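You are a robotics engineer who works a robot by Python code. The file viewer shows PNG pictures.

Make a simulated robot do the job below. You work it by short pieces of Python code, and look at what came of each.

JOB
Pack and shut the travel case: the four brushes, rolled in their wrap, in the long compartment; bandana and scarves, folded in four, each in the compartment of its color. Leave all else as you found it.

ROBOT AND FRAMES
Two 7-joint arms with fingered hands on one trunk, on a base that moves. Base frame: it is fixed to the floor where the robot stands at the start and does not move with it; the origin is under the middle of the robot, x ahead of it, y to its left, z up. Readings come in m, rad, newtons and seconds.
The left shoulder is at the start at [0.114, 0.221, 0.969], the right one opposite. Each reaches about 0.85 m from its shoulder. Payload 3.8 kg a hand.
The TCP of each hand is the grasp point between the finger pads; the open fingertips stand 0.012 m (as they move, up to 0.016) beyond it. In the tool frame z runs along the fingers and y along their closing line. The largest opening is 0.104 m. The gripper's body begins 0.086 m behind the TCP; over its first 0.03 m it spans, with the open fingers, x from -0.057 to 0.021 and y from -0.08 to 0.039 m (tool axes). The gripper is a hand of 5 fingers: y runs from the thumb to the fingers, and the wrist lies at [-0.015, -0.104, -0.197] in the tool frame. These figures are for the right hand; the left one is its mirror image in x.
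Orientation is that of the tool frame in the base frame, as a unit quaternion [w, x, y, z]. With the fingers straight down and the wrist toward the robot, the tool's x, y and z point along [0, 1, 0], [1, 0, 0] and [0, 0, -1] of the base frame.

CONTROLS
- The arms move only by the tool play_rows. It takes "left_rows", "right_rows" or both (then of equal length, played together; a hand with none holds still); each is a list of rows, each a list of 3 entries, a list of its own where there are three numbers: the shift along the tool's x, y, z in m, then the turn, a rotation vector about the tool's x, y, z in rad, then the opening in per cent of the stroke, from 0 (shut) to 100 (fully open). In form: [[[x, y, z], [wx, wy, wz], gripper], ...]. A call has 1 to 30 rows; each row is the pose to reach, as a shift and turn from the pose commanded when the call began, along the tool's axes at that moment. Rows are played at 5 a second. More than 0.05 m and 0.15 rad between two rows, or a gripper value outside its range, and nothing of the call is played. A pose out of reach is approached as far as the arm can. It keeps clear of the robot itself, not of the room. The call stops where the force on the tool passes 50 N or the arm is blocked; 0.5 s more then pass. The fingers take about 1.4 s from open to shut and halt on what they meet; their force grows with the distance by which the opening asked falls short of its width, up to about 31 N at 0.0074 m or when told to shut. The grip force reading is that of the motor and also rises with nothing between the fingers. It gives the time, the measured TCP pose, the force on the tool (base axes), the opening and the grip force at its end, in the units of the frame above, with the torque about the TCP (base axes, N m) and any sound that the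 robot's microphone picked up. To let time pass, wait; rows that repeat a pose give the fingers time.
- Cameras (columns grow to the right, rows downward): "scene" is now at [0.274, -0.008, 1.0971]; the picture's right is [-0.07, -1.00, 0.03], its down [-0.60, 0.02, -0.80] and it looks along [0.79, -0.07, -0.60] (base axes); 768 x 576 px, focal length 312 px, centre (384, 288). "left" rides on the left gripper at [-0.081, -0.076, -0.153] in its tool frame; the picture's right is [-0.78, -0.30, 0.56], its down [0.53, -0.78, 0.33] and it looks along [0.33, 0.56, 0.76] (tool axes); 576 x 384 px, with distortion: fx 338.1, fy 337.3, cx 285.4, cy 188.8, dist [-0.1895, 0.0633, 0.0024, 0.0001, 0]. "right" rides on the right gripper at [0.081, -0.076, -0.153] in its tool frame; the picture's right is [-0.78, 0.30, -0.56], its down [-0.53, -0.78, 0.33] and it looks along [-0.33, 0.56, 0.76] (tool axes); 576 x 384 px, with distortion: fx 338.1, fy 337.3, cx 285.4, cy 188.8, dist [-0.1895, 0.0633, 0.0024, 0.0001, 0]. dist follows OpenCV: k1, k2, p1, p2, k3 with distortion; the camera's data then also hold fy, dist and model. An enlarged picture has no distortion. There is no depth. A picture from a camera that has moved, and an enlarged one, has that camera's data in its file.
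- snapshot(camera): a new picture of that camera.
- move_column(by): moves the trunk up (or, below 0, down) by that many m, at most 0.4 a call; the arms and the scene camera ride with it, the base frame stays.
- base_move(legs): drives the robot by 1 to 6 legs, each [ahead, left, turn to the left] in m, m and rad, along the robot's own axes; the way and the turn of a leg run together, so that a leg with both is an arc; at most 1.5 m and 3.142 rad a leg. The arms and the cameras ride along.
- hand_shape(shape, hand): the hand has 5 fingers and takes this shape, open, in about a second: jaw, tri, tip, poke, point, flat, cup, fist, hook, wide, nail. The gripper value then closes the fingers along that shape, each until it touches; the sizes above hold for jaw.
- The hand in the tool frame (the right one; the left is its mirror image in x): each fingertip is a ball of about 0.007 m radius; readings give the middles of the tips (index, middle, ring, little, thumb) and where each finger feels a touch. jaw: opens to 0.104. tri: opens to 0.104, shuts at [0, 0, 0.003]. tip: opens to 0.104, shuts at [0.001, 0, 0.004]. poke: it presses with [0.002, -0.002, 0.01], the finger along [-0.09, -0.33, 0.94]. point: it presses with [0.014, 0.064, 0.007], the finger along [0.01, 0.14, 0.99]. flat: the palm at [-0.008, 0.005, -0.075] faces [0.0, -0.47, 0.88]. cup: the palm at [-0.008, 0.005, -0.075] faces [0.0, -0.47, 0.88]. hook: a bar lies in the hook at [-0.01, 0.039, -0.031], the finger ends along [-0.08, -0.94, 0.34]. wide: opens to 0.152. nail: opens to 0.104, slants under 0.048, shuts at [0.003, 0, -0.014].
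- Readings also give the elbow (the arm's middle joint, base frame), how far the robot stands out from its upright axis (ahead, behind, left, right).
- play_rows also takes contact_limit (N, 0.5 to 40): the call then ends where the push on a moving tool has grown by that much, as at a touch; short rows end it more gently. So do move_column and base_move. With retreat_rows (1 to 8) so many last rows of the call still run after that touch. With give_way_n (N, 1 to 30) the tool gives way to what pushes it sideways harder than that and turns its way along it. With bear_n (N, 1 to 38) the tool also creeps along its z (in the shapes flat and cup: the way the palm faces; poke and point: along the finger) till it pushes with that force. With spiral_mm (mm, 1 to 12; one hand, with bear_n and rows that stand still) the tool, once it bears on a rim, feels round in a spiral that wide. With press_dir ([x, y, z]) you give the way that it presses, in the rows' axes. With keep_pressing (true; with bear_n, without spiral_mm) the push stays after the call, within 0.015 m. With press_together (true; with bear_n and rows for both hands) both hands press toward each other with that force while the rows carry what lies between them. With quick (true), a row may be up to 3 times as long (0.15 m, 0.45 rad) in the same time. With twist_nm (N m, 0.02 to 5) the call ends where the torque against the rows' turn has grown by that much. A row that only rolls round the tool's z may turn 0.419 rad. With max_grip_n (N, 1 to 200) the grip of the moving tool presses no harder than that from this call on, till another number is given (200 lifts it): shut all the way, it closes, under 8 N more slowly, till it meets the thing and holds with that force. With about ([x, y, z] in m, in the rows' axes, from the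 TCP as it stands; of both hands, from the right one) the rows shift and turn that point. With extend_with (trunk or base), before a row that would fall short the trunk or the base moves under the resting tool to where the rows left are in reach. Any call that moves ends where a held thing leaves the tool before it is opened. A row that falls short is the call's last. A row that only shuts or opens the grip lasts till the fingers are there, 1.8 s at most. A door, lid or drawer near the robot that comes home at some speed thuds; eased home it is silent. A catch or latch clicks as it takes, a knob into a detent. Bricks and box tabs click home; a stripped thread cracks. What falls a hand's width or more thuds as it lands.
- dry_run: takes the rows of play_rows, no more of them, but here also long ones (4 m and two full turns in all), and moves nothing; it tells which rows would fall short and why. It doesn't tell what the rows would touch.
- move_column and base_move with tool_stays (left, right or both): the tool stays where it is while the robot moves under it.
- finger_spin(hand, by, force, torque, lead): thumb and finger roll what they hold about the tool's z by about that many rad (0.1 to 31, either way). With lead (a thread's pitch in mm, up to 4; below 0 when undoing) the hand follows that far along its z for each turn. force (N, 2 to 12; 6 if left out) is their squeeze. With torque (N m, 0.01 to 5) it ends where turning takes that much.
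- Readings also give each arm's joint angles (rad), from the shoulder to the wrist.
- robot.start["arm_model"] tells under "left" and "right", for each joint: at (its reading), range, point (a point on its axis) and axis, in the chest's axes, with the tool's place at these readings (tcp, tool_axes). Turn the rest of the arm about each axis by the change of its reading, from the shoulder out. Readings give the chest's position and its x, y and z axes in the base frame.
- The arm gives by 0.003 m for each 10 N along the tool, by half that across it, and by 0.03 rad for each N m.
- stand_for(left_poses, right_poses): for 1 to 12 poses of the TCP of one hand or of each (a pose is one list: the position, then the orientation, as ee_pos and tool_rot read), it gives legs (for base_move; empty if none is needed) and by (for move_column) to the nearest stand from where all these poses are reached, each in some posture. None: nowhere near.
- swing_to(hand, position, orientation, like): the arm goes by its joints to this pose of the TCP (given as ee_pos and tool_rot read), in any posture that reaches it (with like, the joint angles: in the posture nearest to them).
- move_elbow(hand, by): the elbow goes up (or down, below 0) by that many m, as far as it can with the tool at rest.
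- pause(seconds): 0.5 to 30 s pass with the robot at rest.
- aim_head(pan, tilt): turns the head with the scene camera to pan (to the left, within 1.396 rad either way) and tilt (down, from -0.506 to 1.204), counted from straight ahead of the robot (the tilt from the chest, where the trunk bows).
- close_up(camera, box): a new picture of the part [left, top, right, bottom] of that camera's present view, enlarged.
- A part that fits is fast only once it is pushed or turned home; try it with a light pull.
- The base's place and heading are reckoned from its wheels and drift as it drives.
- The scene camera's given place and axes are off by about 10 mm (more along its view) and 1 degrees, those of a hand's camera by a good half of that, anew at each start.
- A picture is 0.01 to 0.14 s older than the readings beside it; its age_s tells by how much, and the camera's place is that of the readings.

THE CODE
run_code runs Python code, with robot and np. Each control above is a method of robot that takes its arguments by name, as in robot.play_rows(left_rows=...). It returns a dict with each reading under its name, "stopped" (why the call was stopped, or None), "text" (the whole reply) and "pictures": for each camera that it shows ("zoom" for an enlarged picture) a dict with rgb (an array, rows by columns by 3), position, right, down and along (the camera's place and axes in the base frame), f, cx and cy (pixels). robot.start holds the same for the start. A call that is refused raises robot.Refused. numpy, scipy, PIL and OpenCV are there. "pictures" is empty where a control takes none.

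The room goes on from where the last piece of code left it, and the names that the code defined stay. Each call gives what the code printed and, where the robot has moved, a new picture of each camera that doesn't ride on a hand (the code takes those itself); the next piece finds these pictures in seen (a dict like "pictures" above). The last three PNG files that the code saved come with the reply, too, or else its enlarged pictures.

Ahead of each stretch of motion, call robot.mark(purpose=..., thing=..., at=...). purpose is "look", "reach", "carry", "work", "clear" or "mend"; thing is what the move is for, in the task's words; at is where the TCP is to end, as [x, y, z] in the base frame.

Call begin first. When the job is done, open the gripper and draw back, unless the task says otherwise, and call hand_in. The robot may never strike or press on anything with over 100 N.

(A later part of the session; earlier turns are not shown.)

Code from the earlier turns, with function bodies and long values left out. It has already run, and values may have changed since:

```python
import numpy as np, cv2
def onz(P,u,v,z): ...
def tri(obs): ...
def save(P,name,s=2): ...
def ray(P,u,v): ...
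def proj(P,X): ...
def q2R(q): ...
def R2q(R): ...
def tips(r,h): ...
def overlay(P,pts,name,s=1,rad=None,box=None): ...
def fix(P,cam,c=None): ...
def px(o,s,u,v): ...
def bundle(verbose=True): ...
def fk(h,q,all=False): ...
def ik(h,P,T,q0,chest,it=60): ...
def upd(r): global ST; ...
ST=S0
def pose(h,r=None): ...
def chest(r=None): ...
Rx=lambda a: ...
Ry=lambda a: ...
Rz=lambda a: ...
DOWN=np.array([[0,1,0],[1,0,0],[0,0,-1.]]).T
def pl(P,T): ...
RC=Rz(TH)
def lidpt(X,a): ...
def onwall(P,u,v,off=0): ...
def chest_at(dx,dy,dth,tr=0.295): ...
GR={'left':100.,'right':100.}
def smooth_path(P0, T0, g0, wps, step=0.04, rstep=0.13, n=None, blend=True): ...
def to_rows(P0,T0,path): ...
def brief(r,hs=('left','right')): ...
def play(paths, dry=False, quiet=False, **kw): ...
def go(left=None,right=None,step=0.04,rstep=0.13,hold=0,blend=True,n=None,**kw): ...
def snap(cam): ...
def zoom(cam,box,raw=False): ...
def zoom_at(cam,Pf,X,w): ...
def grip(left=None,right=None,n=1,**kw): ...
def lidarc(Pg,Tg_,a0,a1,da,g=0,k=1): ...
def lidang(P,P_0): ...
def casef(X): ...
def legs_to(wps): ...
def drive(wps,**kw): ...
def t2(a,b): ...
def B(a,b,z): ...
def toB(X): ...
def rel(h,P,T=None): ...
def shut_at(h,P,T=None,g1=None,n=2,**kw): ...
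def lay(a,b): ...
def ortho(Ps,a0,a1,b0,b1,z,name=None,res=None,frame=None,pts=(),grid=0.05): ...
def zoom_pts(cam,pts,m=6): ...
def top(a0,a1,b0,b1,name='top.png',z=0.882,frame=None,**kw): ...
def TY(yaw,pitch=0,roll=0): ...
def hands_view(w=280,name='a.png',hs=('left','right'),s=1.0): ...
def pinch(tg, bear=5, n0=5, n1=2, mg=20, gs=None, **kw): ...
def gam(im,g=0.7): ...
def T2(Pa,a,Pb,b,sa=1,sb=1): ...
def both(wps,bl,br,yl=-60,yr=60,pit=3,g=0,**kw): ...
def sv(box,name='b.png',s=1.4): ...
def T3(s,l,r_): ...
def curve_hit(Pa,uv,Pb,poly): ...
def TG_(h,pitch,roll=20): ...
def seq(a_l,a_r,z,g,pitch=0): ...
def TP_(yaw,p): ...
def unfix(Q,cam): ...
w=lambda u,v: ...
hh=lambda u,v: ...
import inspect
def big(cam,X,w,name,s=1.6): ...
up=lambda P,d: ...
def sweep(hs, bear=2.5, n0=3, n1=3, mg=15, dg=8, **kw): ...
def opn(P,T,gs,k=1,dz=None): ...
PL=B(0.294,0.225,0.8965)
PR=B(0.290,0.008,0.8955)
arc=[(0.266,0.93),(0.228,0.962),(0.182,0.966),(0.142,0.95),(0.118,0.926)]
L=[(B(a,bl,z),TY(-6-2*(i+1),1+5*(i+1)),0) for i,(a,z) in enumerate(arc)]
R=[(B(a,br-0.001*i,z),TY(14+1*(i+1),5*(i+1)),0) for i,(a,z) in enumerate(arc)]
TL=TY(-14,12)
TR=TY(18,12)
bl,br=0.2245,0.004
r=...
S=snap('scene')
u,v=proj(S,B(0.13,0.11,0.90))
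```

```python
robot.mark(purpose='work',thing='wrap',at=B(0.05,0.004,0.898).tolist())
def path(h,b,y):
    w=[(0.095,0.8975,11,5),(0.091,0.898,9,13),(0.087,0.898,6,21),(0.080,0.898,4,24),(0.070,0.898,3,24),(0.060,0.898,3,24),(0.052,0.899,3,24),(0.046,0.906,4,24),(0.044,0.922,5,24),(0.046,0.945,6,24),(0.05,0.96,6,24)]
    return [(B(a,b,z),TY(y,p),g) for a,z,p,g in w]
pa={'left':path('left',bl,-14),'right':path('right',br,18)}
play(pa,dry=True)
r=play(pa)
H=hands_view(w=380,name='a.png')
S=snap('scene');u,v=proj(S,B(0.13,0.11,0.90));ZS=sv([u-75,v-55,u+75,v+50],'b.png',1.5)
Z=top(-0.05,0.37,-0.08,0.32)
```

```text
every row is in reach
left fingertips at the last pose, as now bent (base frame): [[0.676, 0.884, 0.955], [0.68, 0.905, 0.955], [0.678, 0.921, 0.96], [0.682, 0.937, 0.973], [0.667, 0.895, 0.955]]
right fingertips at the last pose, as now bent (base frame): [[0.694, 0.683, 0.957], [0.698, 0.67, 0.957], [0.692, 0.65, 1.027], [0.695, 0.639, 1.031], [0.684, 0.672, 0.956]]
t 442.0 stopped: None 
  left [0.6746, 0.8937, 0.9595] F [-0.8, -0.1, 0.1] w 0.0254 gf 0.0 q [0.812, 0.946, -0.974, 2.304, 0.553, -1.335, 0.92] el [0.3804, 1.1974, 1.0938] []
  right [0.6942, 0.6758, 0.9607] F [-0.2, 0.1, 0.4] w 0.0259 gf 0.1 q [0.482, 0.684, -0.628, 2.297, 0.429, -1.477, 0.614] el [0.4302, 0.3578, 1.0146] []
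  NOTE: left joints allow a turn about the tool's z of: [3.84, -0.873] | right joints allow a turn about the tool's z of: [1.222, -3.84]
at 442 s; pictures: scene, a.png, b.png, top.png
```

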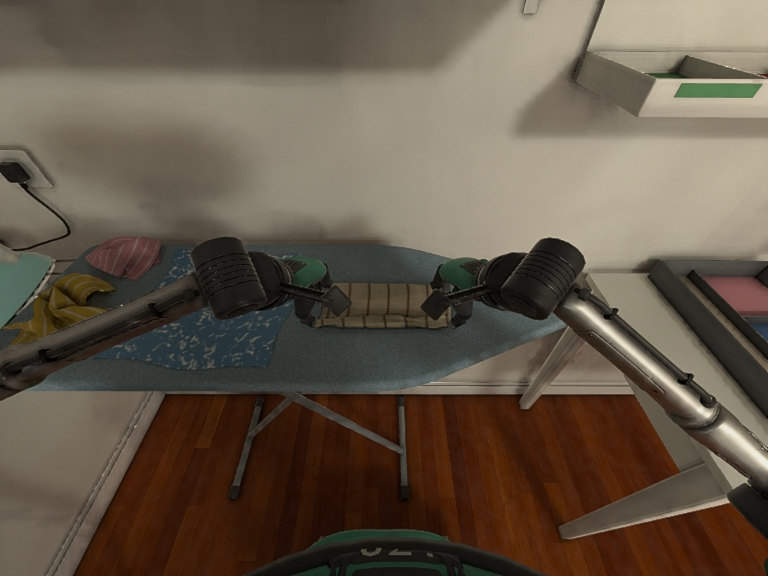

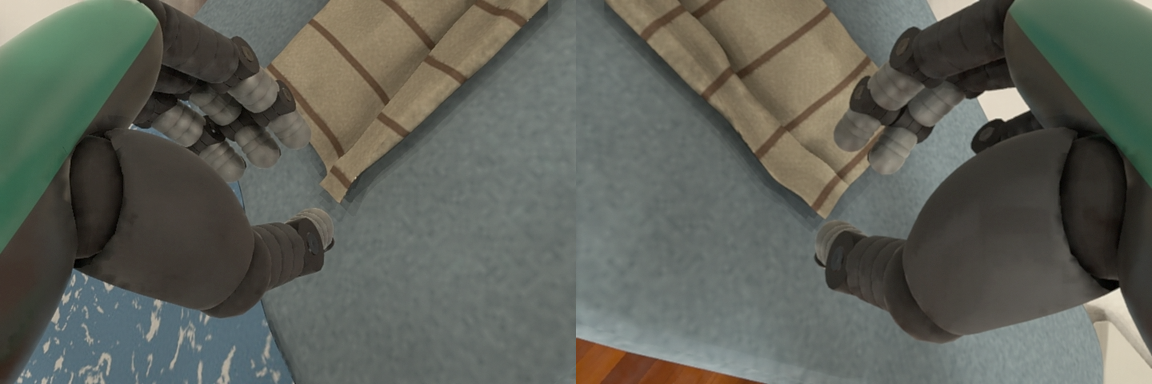

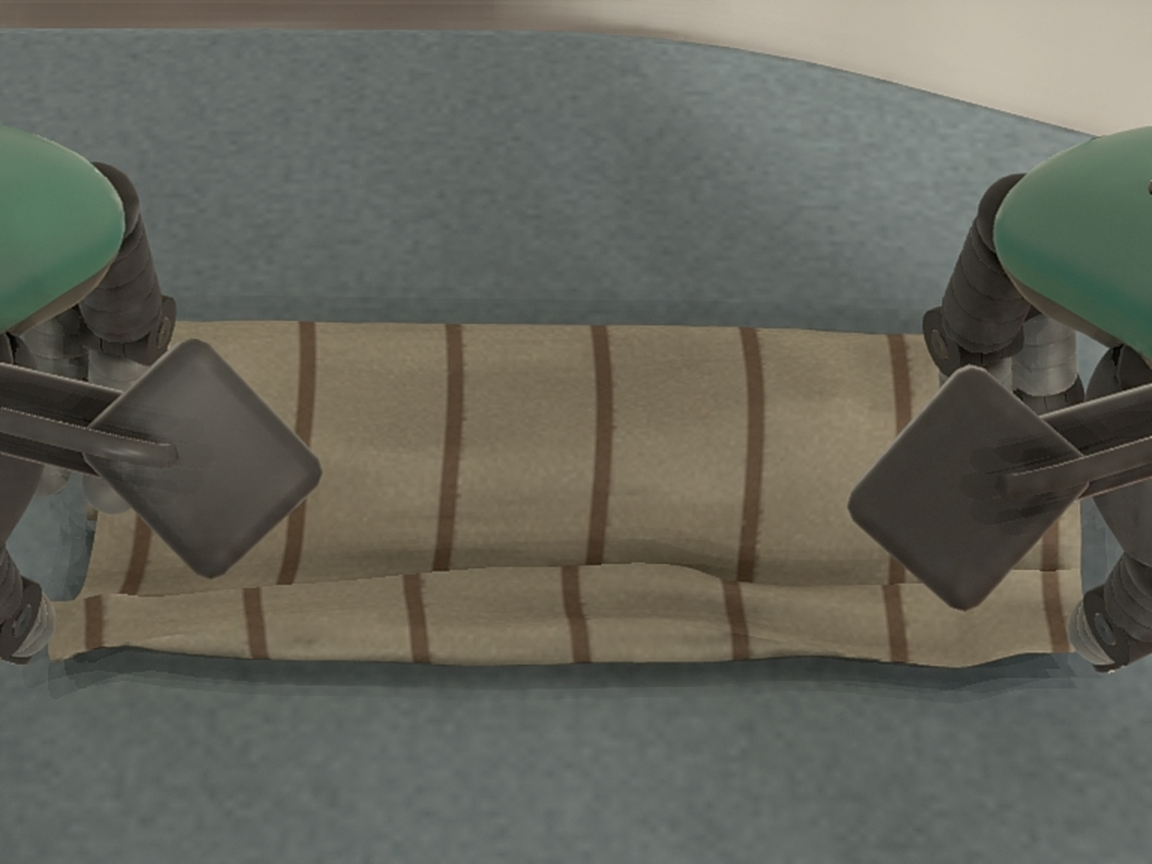

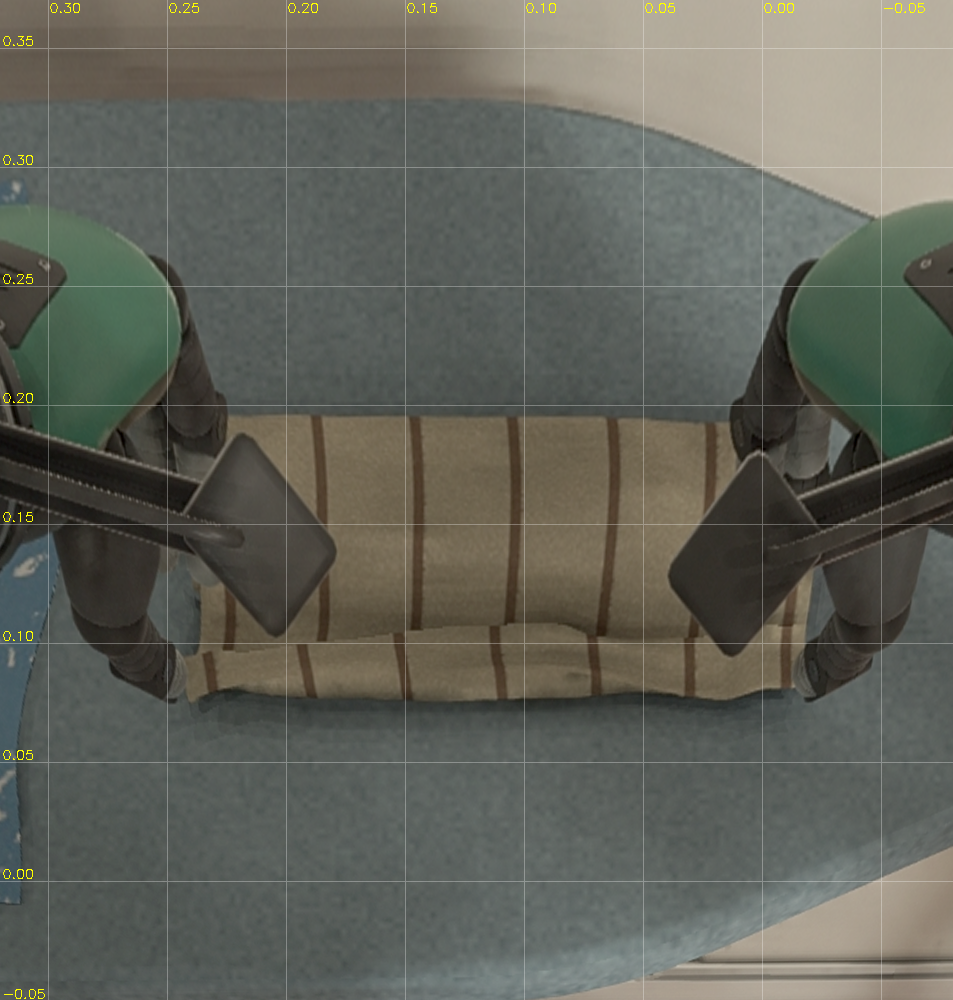

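```python
ZL=big('left',B(0.125,0.15,0.895),220,'a.png')
ZR=big('right',B(0.125,0.08,0.895),220,'c.png')
```

```text
at 442 s; pictures: a.png, c.png
```

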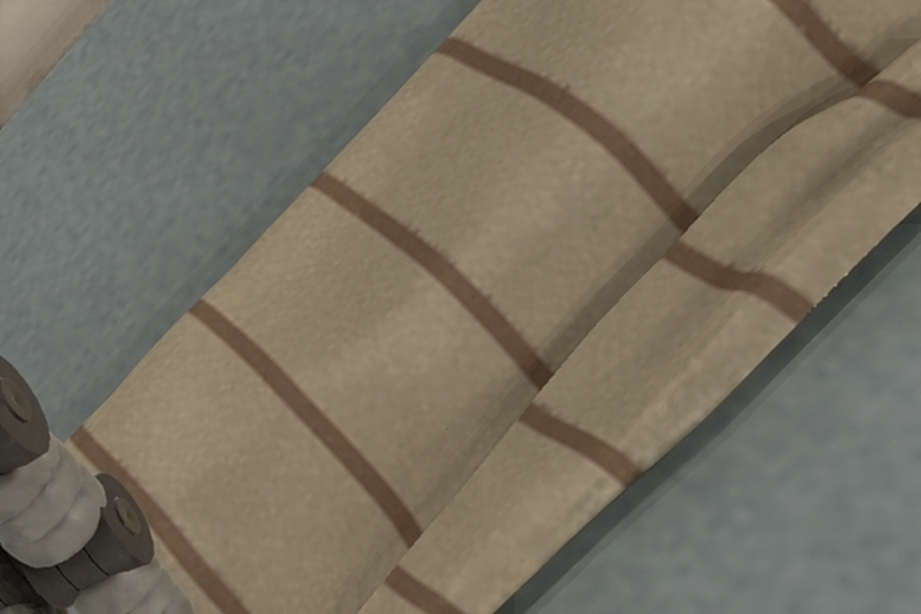

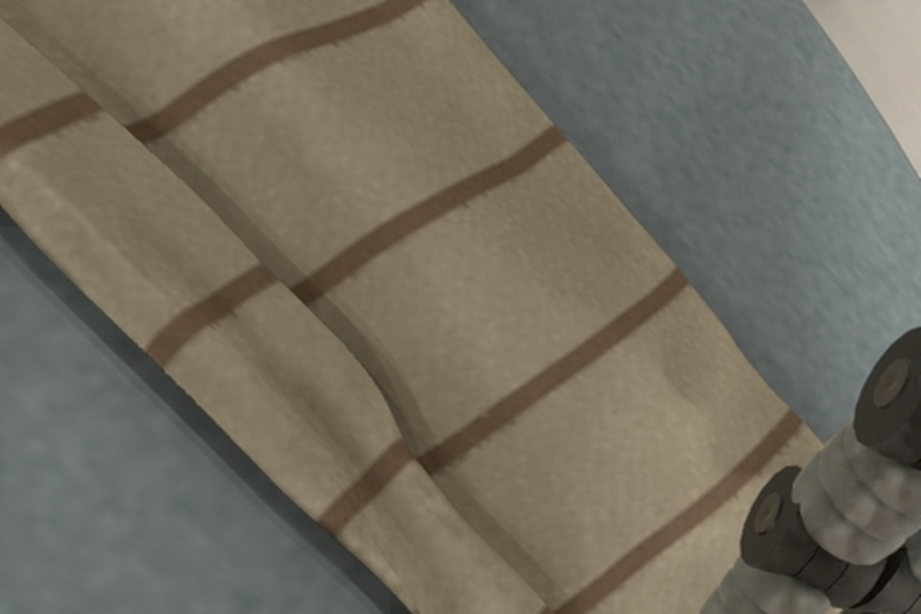

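```python
print('hem edge s4',T2(ZL,(672,252),ZR,(268,273),1.6,1.6),'s3',T2(ZL,(527,412),ZR,(90,100),1.6,1.6))
def rayB(Z,u,v,s):
    X0=toB(Z['position']);X1=toB(onz(Z,u/s,v/s,0.88));return X0,X1-X0
def curve_match(Za,pa,Zb,pb,s=1.6):
    pb=np.array(pb,float);t=np.linspace(0,len(pb)-1,300);pbd=np.c_[np.interp(t,range(len(pb)),pb[:,0]),np.interp(t,range(len(pb)),pb[:,1])]
    for a in pa:
        o,d=rayB(Za,*a,s);best=None
        for b in pbd:
            o2,d2=rayB(Zb,*b,s);k=np.linalg.lstsq(np.c_[d,-d2],o2-o,rcond=None)[0];e=np.linalg.norm(o+k[0]*d-o2-k[1]*d2)
            if best is None or e<best[0]: best=(e,o+k[0]*d)
        print(a,best[1].round(4),round(best[0],4))
curve_match(ZL,[(447,43),(500,68),(560,97),(600,128),(645,172),(690,220)],ZR,[(562,133),(500,172),(430,208),(370,248),(300,295)])
print();curve_match(ZL,[(672,252),(720,277),(760,285),(803,312)],ZR,[(268,273),(215,305),(180,328),(155,360)])
```

```text
hem edge s4 (array([0.1016, 0.1113, 0.8871]), [array([1.2, 1.1]), array([ 1.3, -1. ])]) s3 (array([0.097 , 0.1507, 0.8894]), [array([1.3, 1.3]), array([ 1.7, -1.2])])
(447, 43) [0.177  0.1034 0.8981] 0.0005
(500, 68) [0.1574 0.1026 0.8997] 0.0001
(560, 97) [0.1363 0.1023 0.9025] 0.0
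(600, 128) [0.1245 0.1029 0.9009] 0.0001
(645, 172) [0.1139 0.1038 0.895 ] 0.0001
(690, 220) [0.1038 0.1049 0.888 ] 0.0

(672, 252) [0.102  0.1113 0.8874] 0.001
(720, 277) [0.0897 0.1106 0.8886] 0.0
(760, 285) [0.0799 0.1091 0.8929] 0.0
(803, 312) [0.0725 0.108  0.8893] 0.0
at 442 s; pictures: none, as the robot has not moved
```

```python
def basepose():
    x,y,th=ST['robot x, y, heading'];return np.array([x,y,0.]),Rz(np.degrees(th))
def Wp(x,y,z):
    o,R=basepose();return o+R@np.array([x,y,z])
def WT(yaw,pitch=0): return basepose()[1]@Rz(yaw)@Ry(-pitch)@DOWN
TL=TY(0,17);PL=B(0.118,0.112,0.905)
L=[(B(0.09,0.15,0.955),TY(-5,12),28),(up(PL,0.022),TL,28),(PL,TL,28)]
R=[(Wp(0.42,-0.16,1.0),WT(20,20),24),(Wp(0.39,-0.28,1.04),WT(15,40),24)]
r=go(left=L,right=R,step=0.03,dry=True)
```

```text
right hand would fall short: row 3, 4, 5, 6, 7, 8 (row 3: joint 4 at its end (1 is at the shoulder); short by 0.004 m and 0.017 rad; the last pose is in reach with the trunk moved by 0.05 m; with extend_with the robot looks for a place from which the rows are in reach)
left fingertips at the last pose, as now bent (base frame): [[0.771, 0.785, 0.907], [0.77, 0.802, 0.907], [0.768, 0.818, 0.911], [0.765, 0.834, 0.923], [0.732, 0.787, 0.896]]
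right fingertips at the last pose, as now bent (base frame): [[0.676, 0.511, 1.05], [0.682, 0.494, 1.05], [0.632, 0.458, 1.079], [0.632, 0.446, 1.083], [0.65, 0.491, 1.025]]
at 442 s; pictures: scene
```

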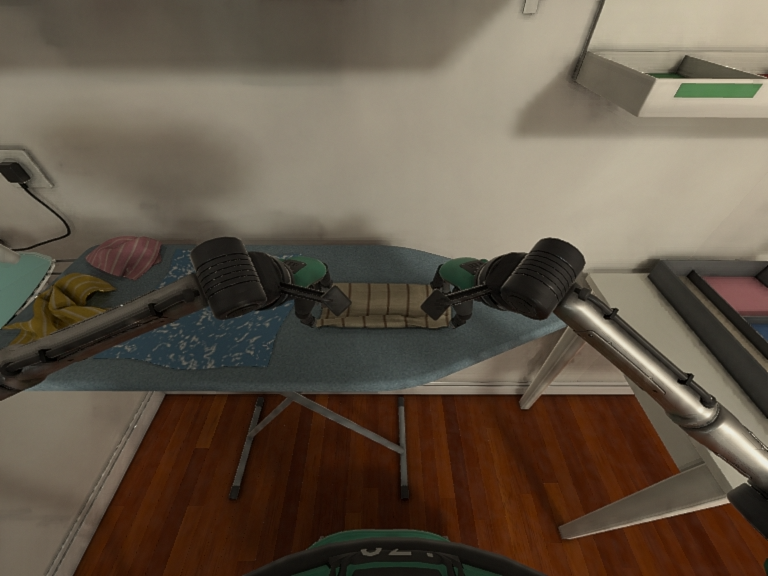

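```python
TR=TY(0,17);PR=B(0.117,0.120,0.905)
robot.mark(purpose='reach',thing='wrap',at=PR.tolist())
r=upd(robot.hand_shape(shape='jaw',hand='right'));GR['right']=100.
R=[(B(0.09,0.08,0.96),TY(6,12),55),(up(PR,0.025),TR,28),(up(PR,0.003),TR,28)]
L=[(B(0.10,0.40,0.985),TY(-14,6),24)]
go(left=L,right=R,step=0.026,dry=True)
r=go(left=L,right=R,step=0.026)
print([toB(t).round(4) for t in tips(ST,'right')])
H=hands_view(w=300,name='a.png',hs=('right',),s=1.5)
Z=top(-0.05,0.37,-0.08,0.32)
```

```text
every row is in reach
left fingertips at the last pose, as now bent (base frame): [[0.725, 1.066, 0.983], [0.728, 1.082, 0.984], [0.731, 1.098, 0.988], [0.734, 1.113, 1.001], [0.687, 1.078, 0.98]]
right fingertips at the last pose, as now bent (base frame): [[0.804, 0.806, 0.922], [0.805, 0.789, 0.921], [0.8, 0.773, 0.921], [0.793, 0.755, 0.935], [0.693, 0.79, 0.888]]
t 445.3 stopped: None 
  left [0.7066, 1.073, 0.9861] F [0.1, -0.5, -0.3] w 0.0254 gf 0.1 q [0.784, 1.412, -0.815, 2.108, 1.038, -0.887, 0.532] el [0.2928, 1.2482, 1.1842] []
  right [0.7493, 0.7951, 0.9064] F [0.3, 0.3, -0.4] w 0.0275 gf 0.1 q [0.571, 0.276, -0.963, 1.887, -0.222, -1.415, 1.011] el [0.4582, 0.4799, 0.9771] []
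  NOTE: left joints allow a turn about the tool's z of: [3.316, -2.443] | right joints allow a turn about the tool's z of: [1.222, -4.189]
[array([0.1351, 0.1253, 0.909 ]), array([0.1369, 0.1083, 0.9088]), array([0.1385, 0.0923, 0.9129]), array([0.1362, 0.0761, 0.9255]), array([0.1021, 0.1207, 0.9002])]
at 445 s; pictures: scene, a.png, top.png
```

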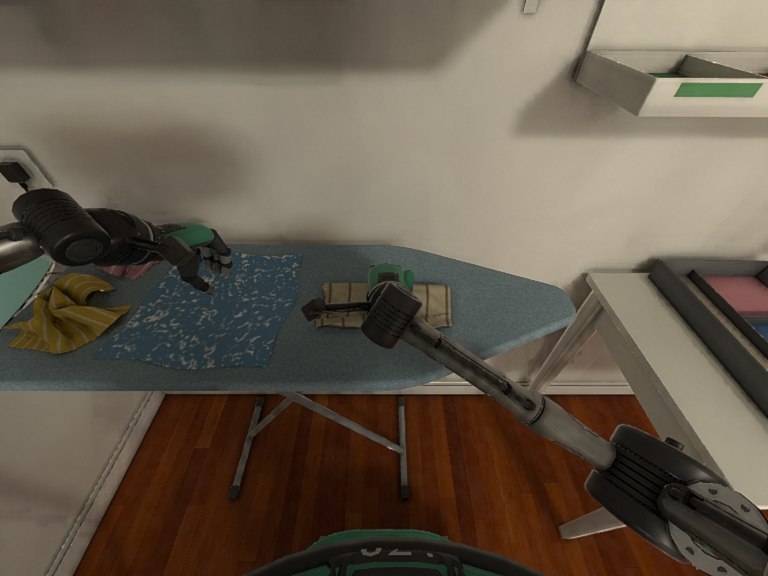

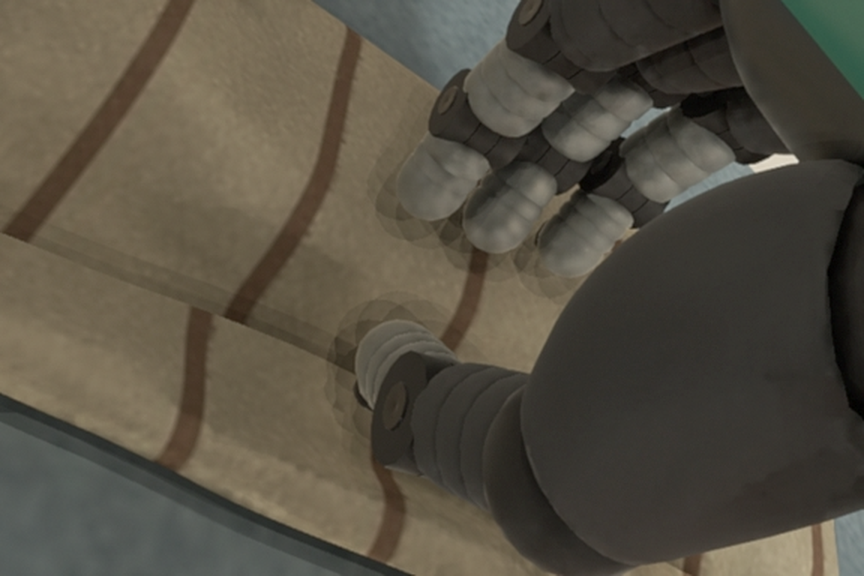

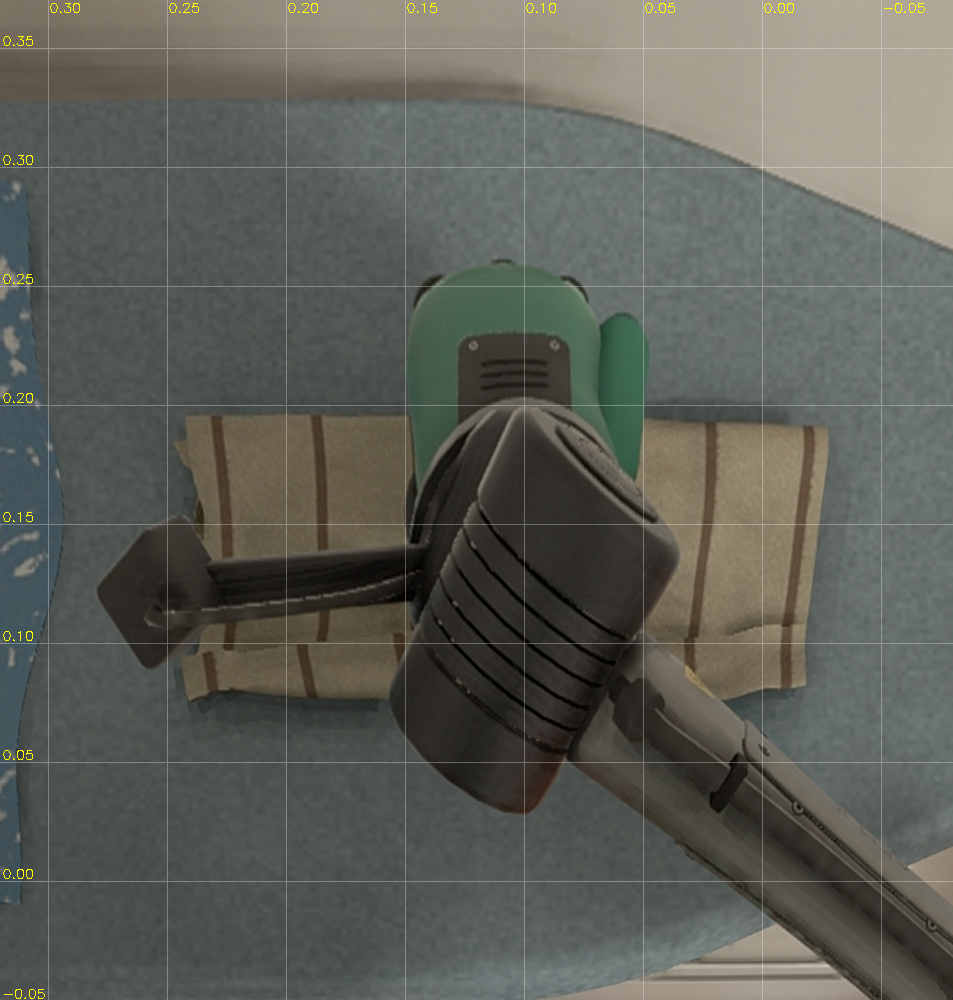

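```python
def fromtips(F,Th,b,yaw=0):
    # F, Th: (a,z) of finger and thumb tip centres
    F=np.array(F);Th=np.array(Th);d=F-Th;D=np.linalg.norm(d);p=np.degrees(np.arctan2(d[1],d[0]));T=TY(yaw,p);m=(F+Th)/2
    return B(m[0],b,m[1])-0.0035*T[:,2],T,float(np.clip((D-0.014)/0.00105,0,100))
robot.mark(purpose='work',thing='wrap',at=B(0.088,0.12,0.902).tolist())
F=(0.139,0.9075)
pa=[fromtips(F,t,0.120) for t in [(0.098,0.897),(0.097,0.893),(0.096,0.8925),(0.090,0.8925),(0.082,0.8925),(0.074,0.8925),(0.066,0.892),(0.058,0.892),(0.050,0.8915),(0.043,0.8915),(0.038,0.8915)]]
r=play({'right':pa})
print([toB(t).round(4) for t in tips(ST,'right')])
H=hands_view(w=380,name='a.png',hs=('right',),s=1.5)
Z=top(-0.05,0.37,-0.08,0.32)
```

```text
t 448.0 stopped: None 
  right [0.7192, 0.7947, 0.9044] F [0.0, 0.0, -0.3] w 0.0885 gf 0.1 q [0.553, 0.244, -0.925, 1.927, -0.12, -1.548, 0.953] el [0.4524, 0.4857, 0.9716] []
  NOTE: right joints allow a turn about the tool's z of: [0.873, -4.014]
[array([0.1371, 0.1265, 0.9085]), array([0.1378, 0.1098, 0.9078]), array([0.137 , 0.0937, 0.9123]), array([0.1313, 0.0791, 0.9259]), array([0.0367, 0.1212, 0.8933])]
at 448 s; pictures: scene, a.png, top.png
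```

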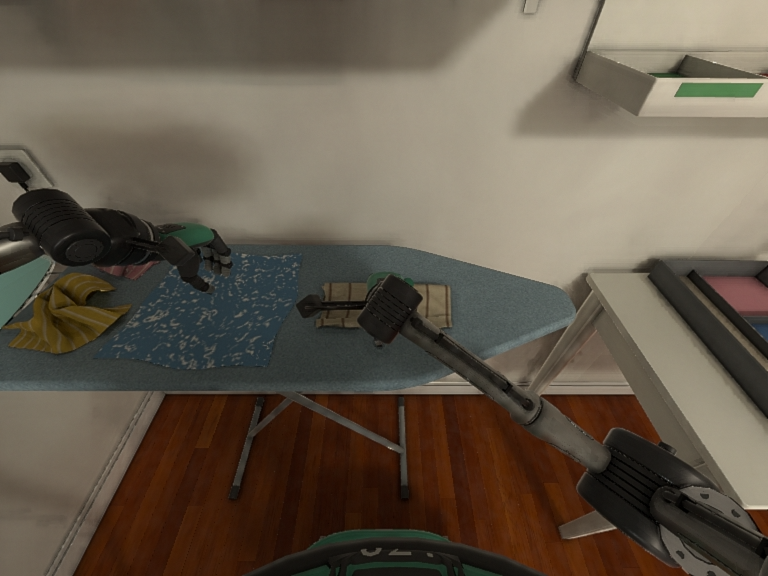

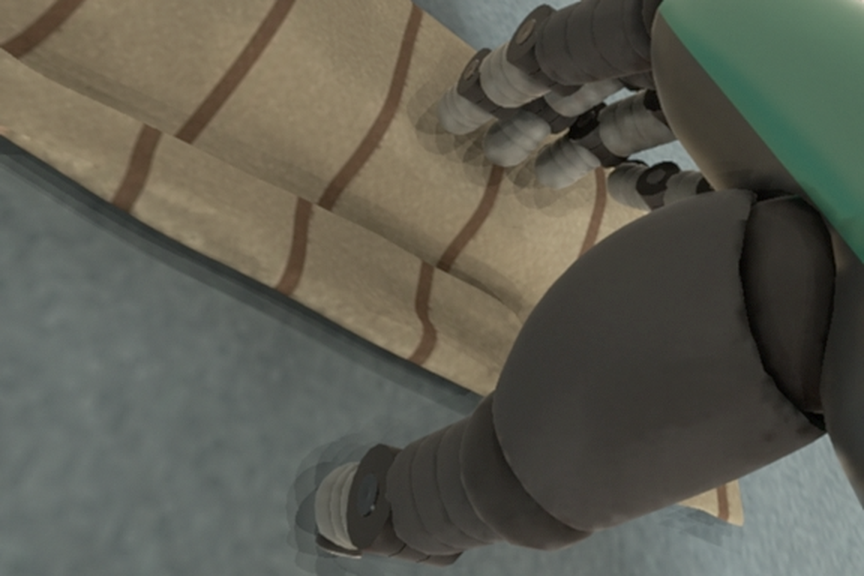

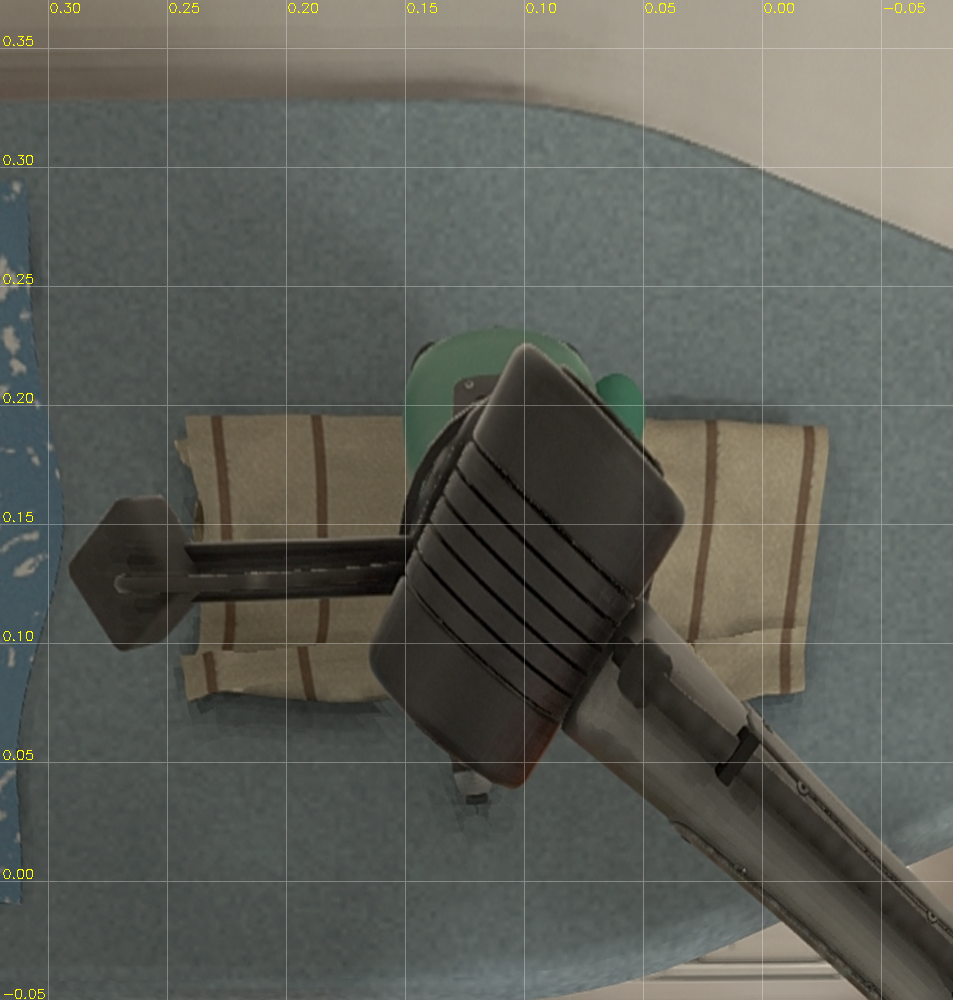

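```python
P,T,g=fromtips((0.201,0.8885),(0.1065,0.8895),0.120)
robot.mark(purpose='reach',thing='brush roll',at=P.tolist())
w=[fromtips((0.142,0.925),(0.045,0.912),0.120),fromtips((0.201,0.925),(0.107,0.922),0.120),fromtips((0.202,0.903),(0.1075,0.903),0.120),(P,T,g)]
go(right=w,step=0.018,rstep=0.07,dry=True)
r=go(right=w,step=0.018,rstep=0.07)
print([toB(t).round(4) for t in tips(ST,'right')])
H=hands_view(w=380,name='a.png',hs=('right',),s=1.5)
```

```text
every row is in reach
right fingertips at the last pose, as now bent (base frame): [[0.835, 0.809, 0.888], [0.836, 0.792, 0.888], [0.839, 0.775, 0.892], [0.837, 0.761, 0.907], [0.735, 0.793, 0.89]]
t 449.9 stopped: None 
  right [0.7865, 0.7969, 0.892] F [0.3, 0.2, -0.4] w 0.0802 gf 0.1 q [0.757, 0.161, -0.86, 1.573, 0.147, -1.489, 0.85] el [0.501, 0.5146, 1.0102] []
  NOTE: right joints allow a turn about the tool's z of: [1.571, -2.094]
[array([0.2017, 0.1243, 0.8877]), array([0.201 , 0.1065, 0.8868]), array([0.2028, 0.0906, 0.8917]), array([0.2028, 0.0751, 0.9062]), array([0.106 , 0.1177, 0.8899])]
at 450 s; pictures: scene, a.png
```

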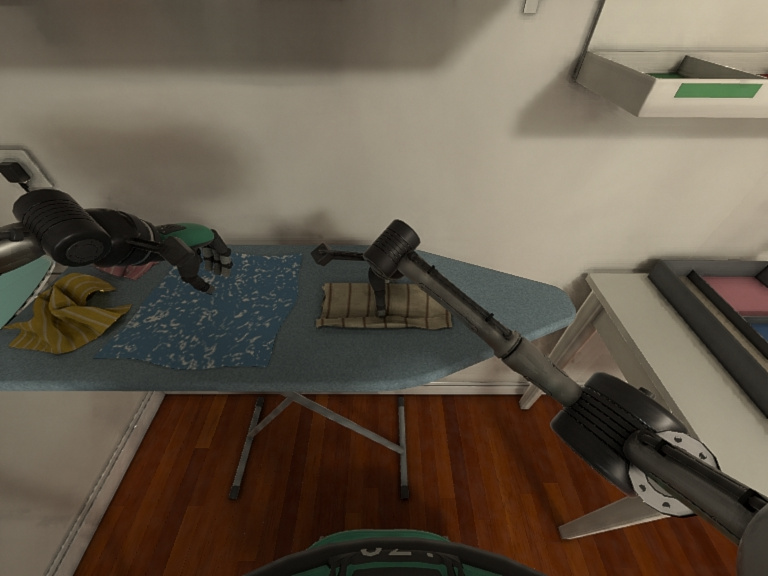

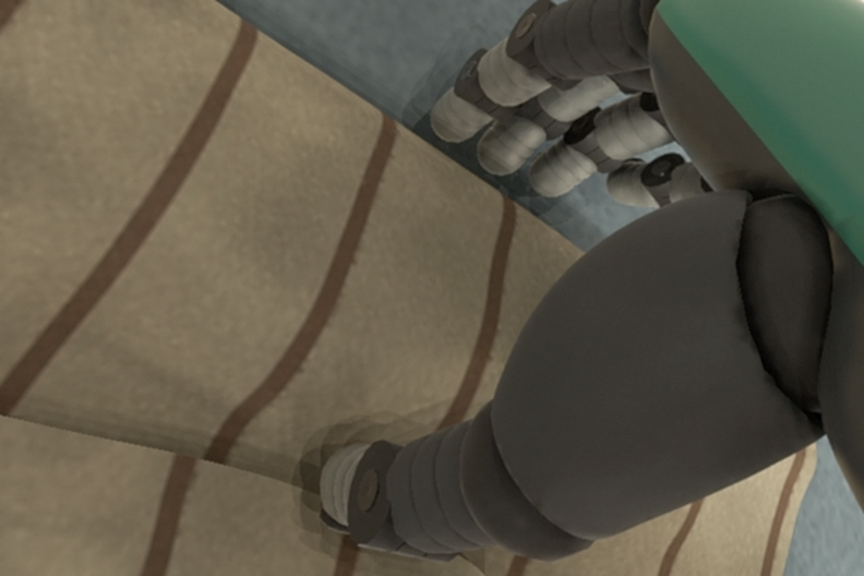

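```python
rows=[[[0,-0.003,0.0005],[0,0,0],70],[[0,-0.006,0.0005],[0,0,0],64],[[0,-0.008,0.0005],[0,0,0],58]]+[[[0,-0.008,0.0005],[0,0,0],0]]*4
r=upd(robot.play_rows(right_rows=rows,max_grip_n=7));GR['right']=0.;brief(r,['right'])
print([toB(t).round(4) for t in tips(ST,'right')])
H=hands_view(w=380,name='a.png',hs=('right',),s=1.5)
S=snap('scene');u,v=proj(S,B(0.13,0.11,0.90));ZS=sv([u-75,v-55,u+75,v+50],'b.png',1.5)
```

```text
t 452.1 stopped: None 
  right [0.7775, 0.7984, 0.8906] F [-0.5, -0.3, 0.9] w 0.0391 gf 7.0 q [0.74, 0.169, -0.866, 1.609, 0.138, -1.504, 0.86] el [0.4973, 0.5114, 1.004] []
  NOTE: right joints allow a turn about the tool's z of: [1.222, -2.269]
[array([0.1682, 0.1265, 0.8872]), array([0.1755, 0.1088, 0.8875]), array([0.1701, 0.0939, 0.8904]), array([0.1717, 0.0763, 0.9025]), array([0.1228, 0.1204, 0.8891])]
at 455 s; pictures: scene, a.png, b.png
```

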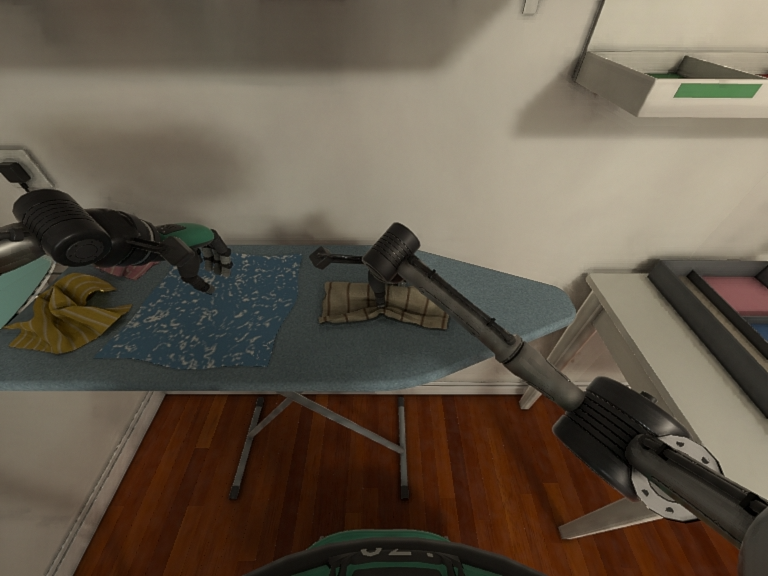

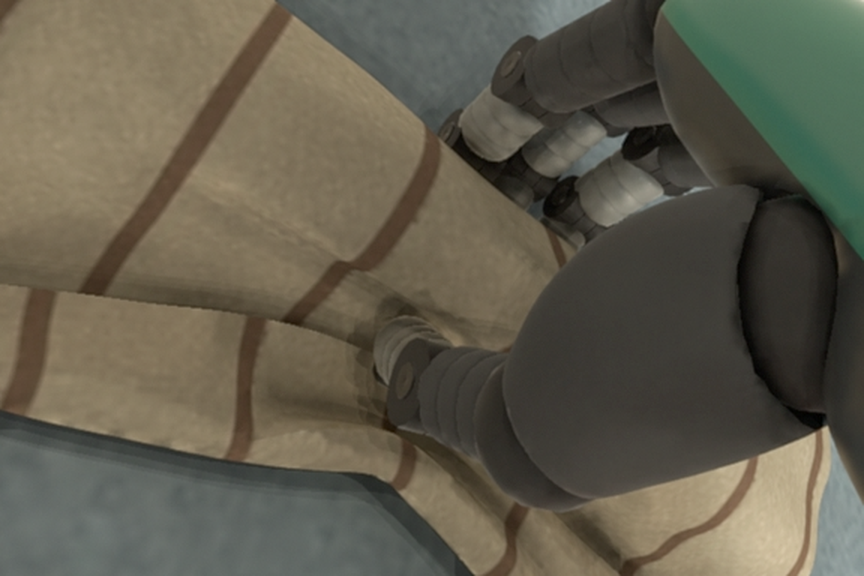

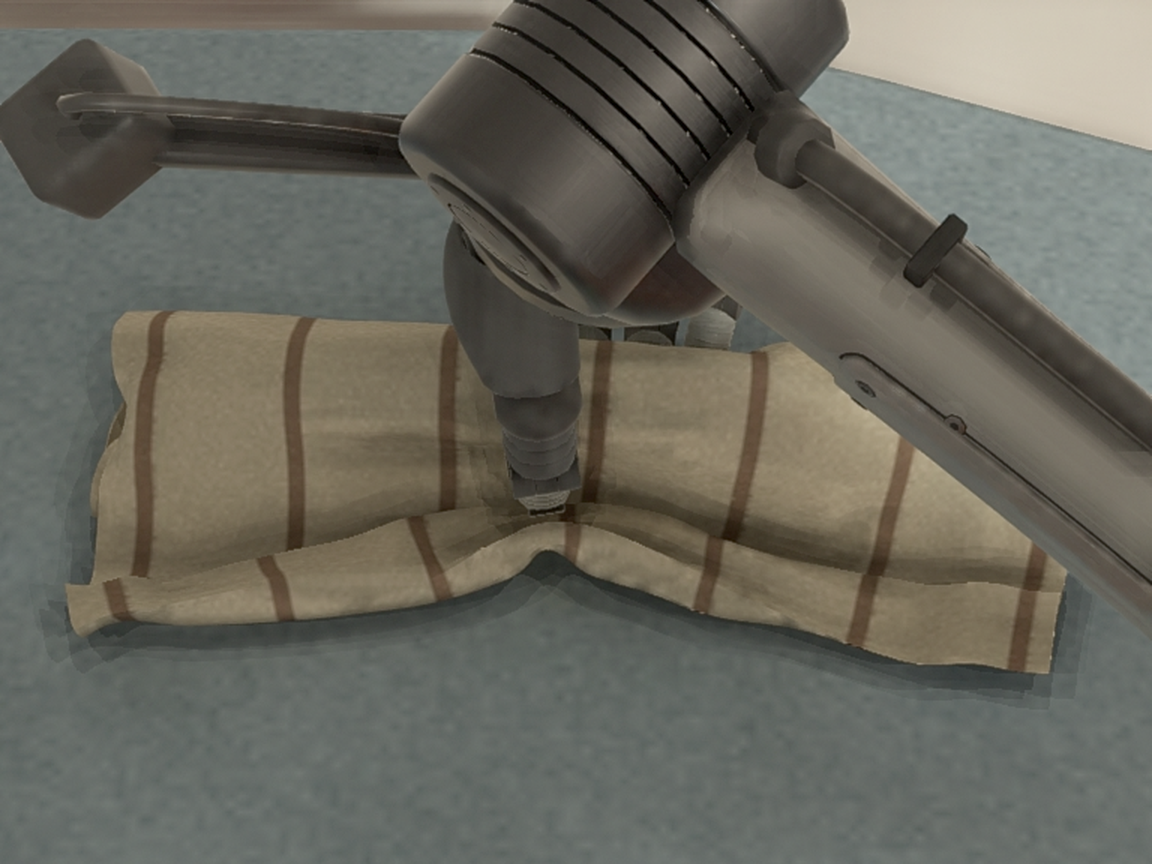

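```python
P,T=pose('right')
robot.mark(purpose='carry',thing='brush roll',at=up(P,0.045).tolist())
r=go(right=[(up(P,0.045),T,0)],step=0.009,max_grip_n=9)
H=hands_view(w=500,name='a.png',hs=('right',),s=1.7)
S=snap('scene');u,v=proj(S,B(0.13,0.11,0.92));ZS=sv([u-90,v-65,u+90,v+65],'b.png',1.5)
ZL=big('left',B(0.14,0.18,0.92),260,'c.png')
```

```text
t 456.9 stopped: None 
  right [0.778, 0.799, 0.9363] F [0.4, 0.3, -0.3] w 0.0137 gf 9.3 q [0.796, 0.15, -0.827, 1.656, 0.169, -1.607, 0.833] el [0.5084, 0.5192, 1.0167] [('right_touch', [None, None, [-0.0266, 0.0062, -0.0017], None, None])]
  NOTE: right joints allow a turn about the tool's z of: [0.873, -2.269]
at 458 s; pictures: scene, a.png, b.png, c.png
```

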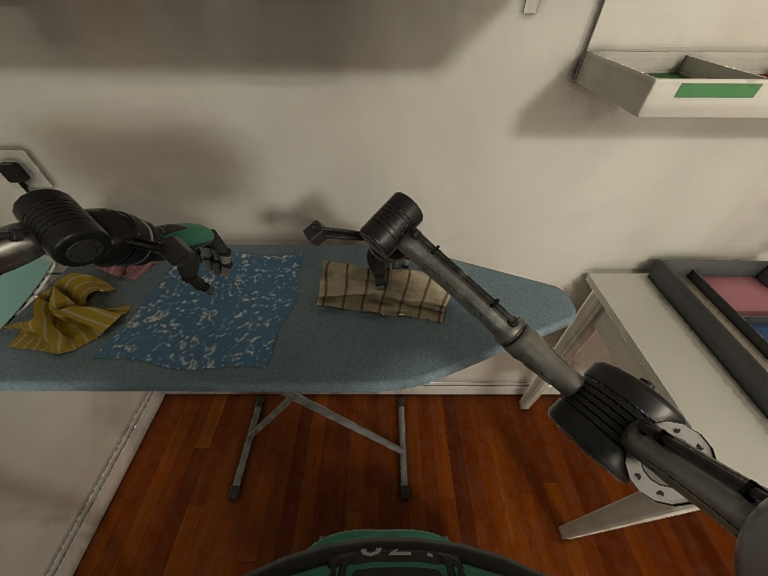

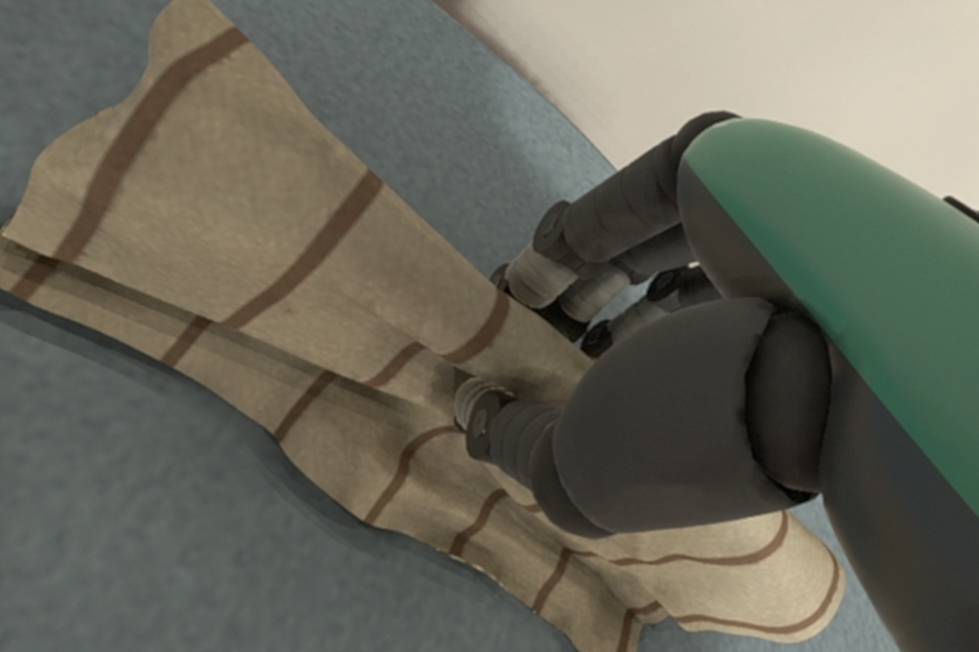

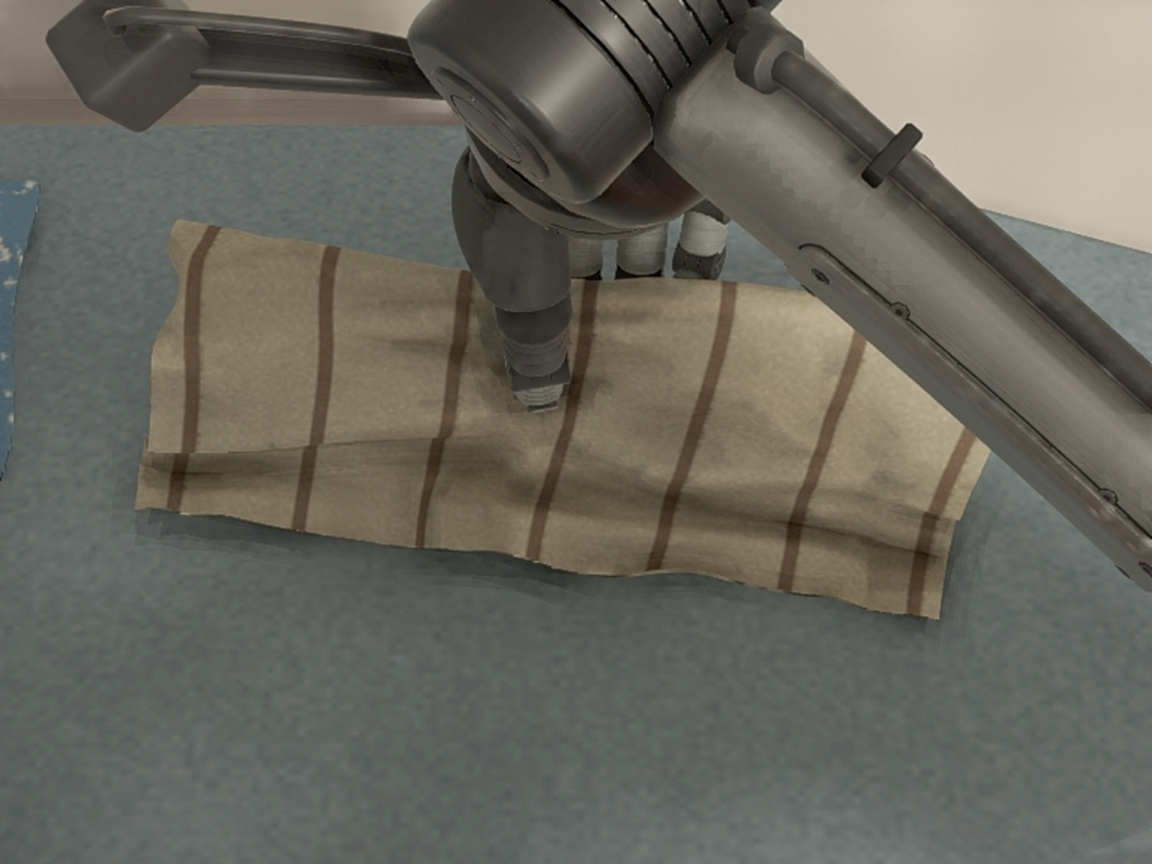

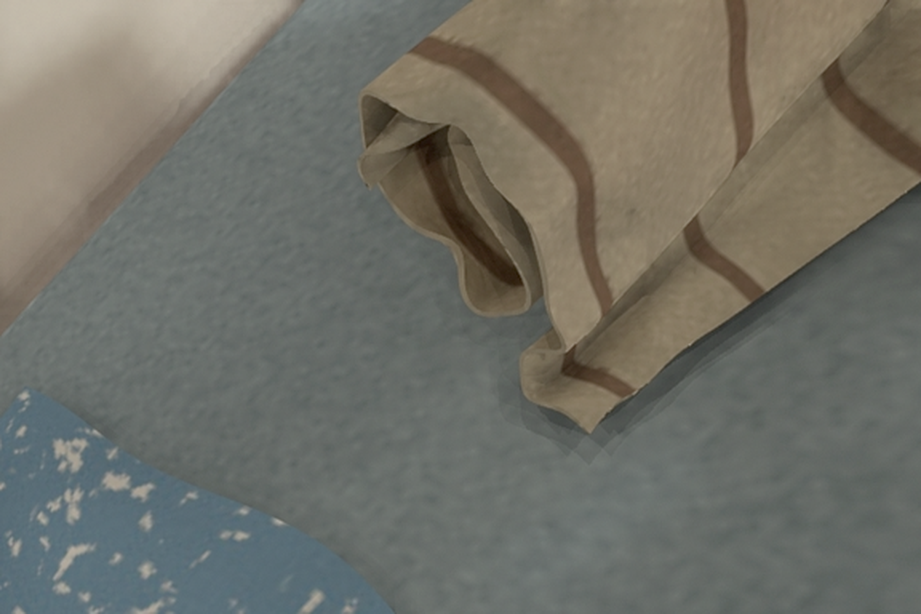

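```python
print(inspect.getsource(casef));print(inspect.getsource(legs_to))
C0=np.array([0.5229,0.0362,0.])
def CF(u,v,z): return C0+RC@np.array([u,v,0])+np.array([0,0,z])
print(casef(CF(0.2,-0.05,0.8)))
def TC(yaw,pitch=0,roll=0): return RC@Rx(roll)@Ry(-pitch)@Rz(yaw)@DOWN
from scipy.spatial.transform import Rotation as Rot
def pq(P,T):
    q=Rot.from_matrix(T).as_quat();return [float(v) for v in list(P)+[q[3],q[0],q[1],q[2]]]
ps=[pq(CF(0.21,v,z),TC(90)) for v,z in[(-0.02,0.9),(-0.09,0.82),(-0.05,0.785)]]
print(robot.stand_for(right_poses=ps)['text'])
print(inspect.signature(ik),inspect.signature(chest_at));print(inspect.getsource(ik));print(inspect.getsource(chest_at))
```

```text
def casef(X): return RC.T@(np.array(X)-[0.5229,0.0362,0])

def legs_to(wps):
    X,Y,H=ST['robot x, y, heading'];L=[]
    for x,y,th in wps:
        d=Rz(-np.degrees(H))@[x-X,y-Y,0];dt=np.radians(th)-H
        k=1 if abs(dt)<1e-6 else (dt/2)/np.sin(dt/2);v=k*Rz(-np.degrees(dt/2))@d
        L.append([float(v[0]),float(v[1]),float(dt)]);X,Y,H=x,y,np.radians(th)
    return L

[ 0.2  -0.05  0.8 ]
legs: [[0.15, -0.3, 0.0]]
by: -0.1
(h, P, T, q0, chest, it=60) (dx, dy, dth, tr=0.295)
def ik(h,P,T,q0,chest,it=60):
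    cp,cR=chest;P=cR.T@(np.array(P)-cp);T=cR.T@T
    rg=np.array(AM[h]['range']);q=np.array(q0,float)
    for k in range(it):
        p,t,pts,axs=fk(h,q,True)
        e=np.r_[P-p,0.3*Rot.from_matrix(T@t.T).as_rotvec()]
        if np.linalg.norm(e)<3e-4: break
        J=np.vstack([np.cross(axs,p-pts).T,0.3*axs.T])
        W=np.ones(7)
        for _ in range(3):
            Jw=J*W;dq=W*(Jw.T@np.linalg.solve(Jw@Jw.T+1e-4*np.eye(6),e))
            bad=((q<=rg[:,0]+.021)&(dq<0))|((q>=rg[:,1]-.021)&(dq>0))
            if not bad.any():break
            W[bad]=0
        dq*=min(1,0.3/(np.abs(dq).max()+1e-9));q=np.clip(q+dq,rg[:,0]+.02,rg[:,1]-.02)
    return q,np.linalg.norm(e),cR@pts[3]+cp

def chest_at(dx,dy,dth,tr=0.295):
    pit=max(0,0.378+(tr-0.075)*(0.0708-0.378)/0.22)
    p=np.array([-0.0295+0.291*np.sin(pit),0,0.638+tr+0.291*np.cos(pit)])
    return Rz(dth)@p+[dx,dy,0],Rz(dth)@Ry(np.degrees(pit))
at 458 s; pictures: scene
```

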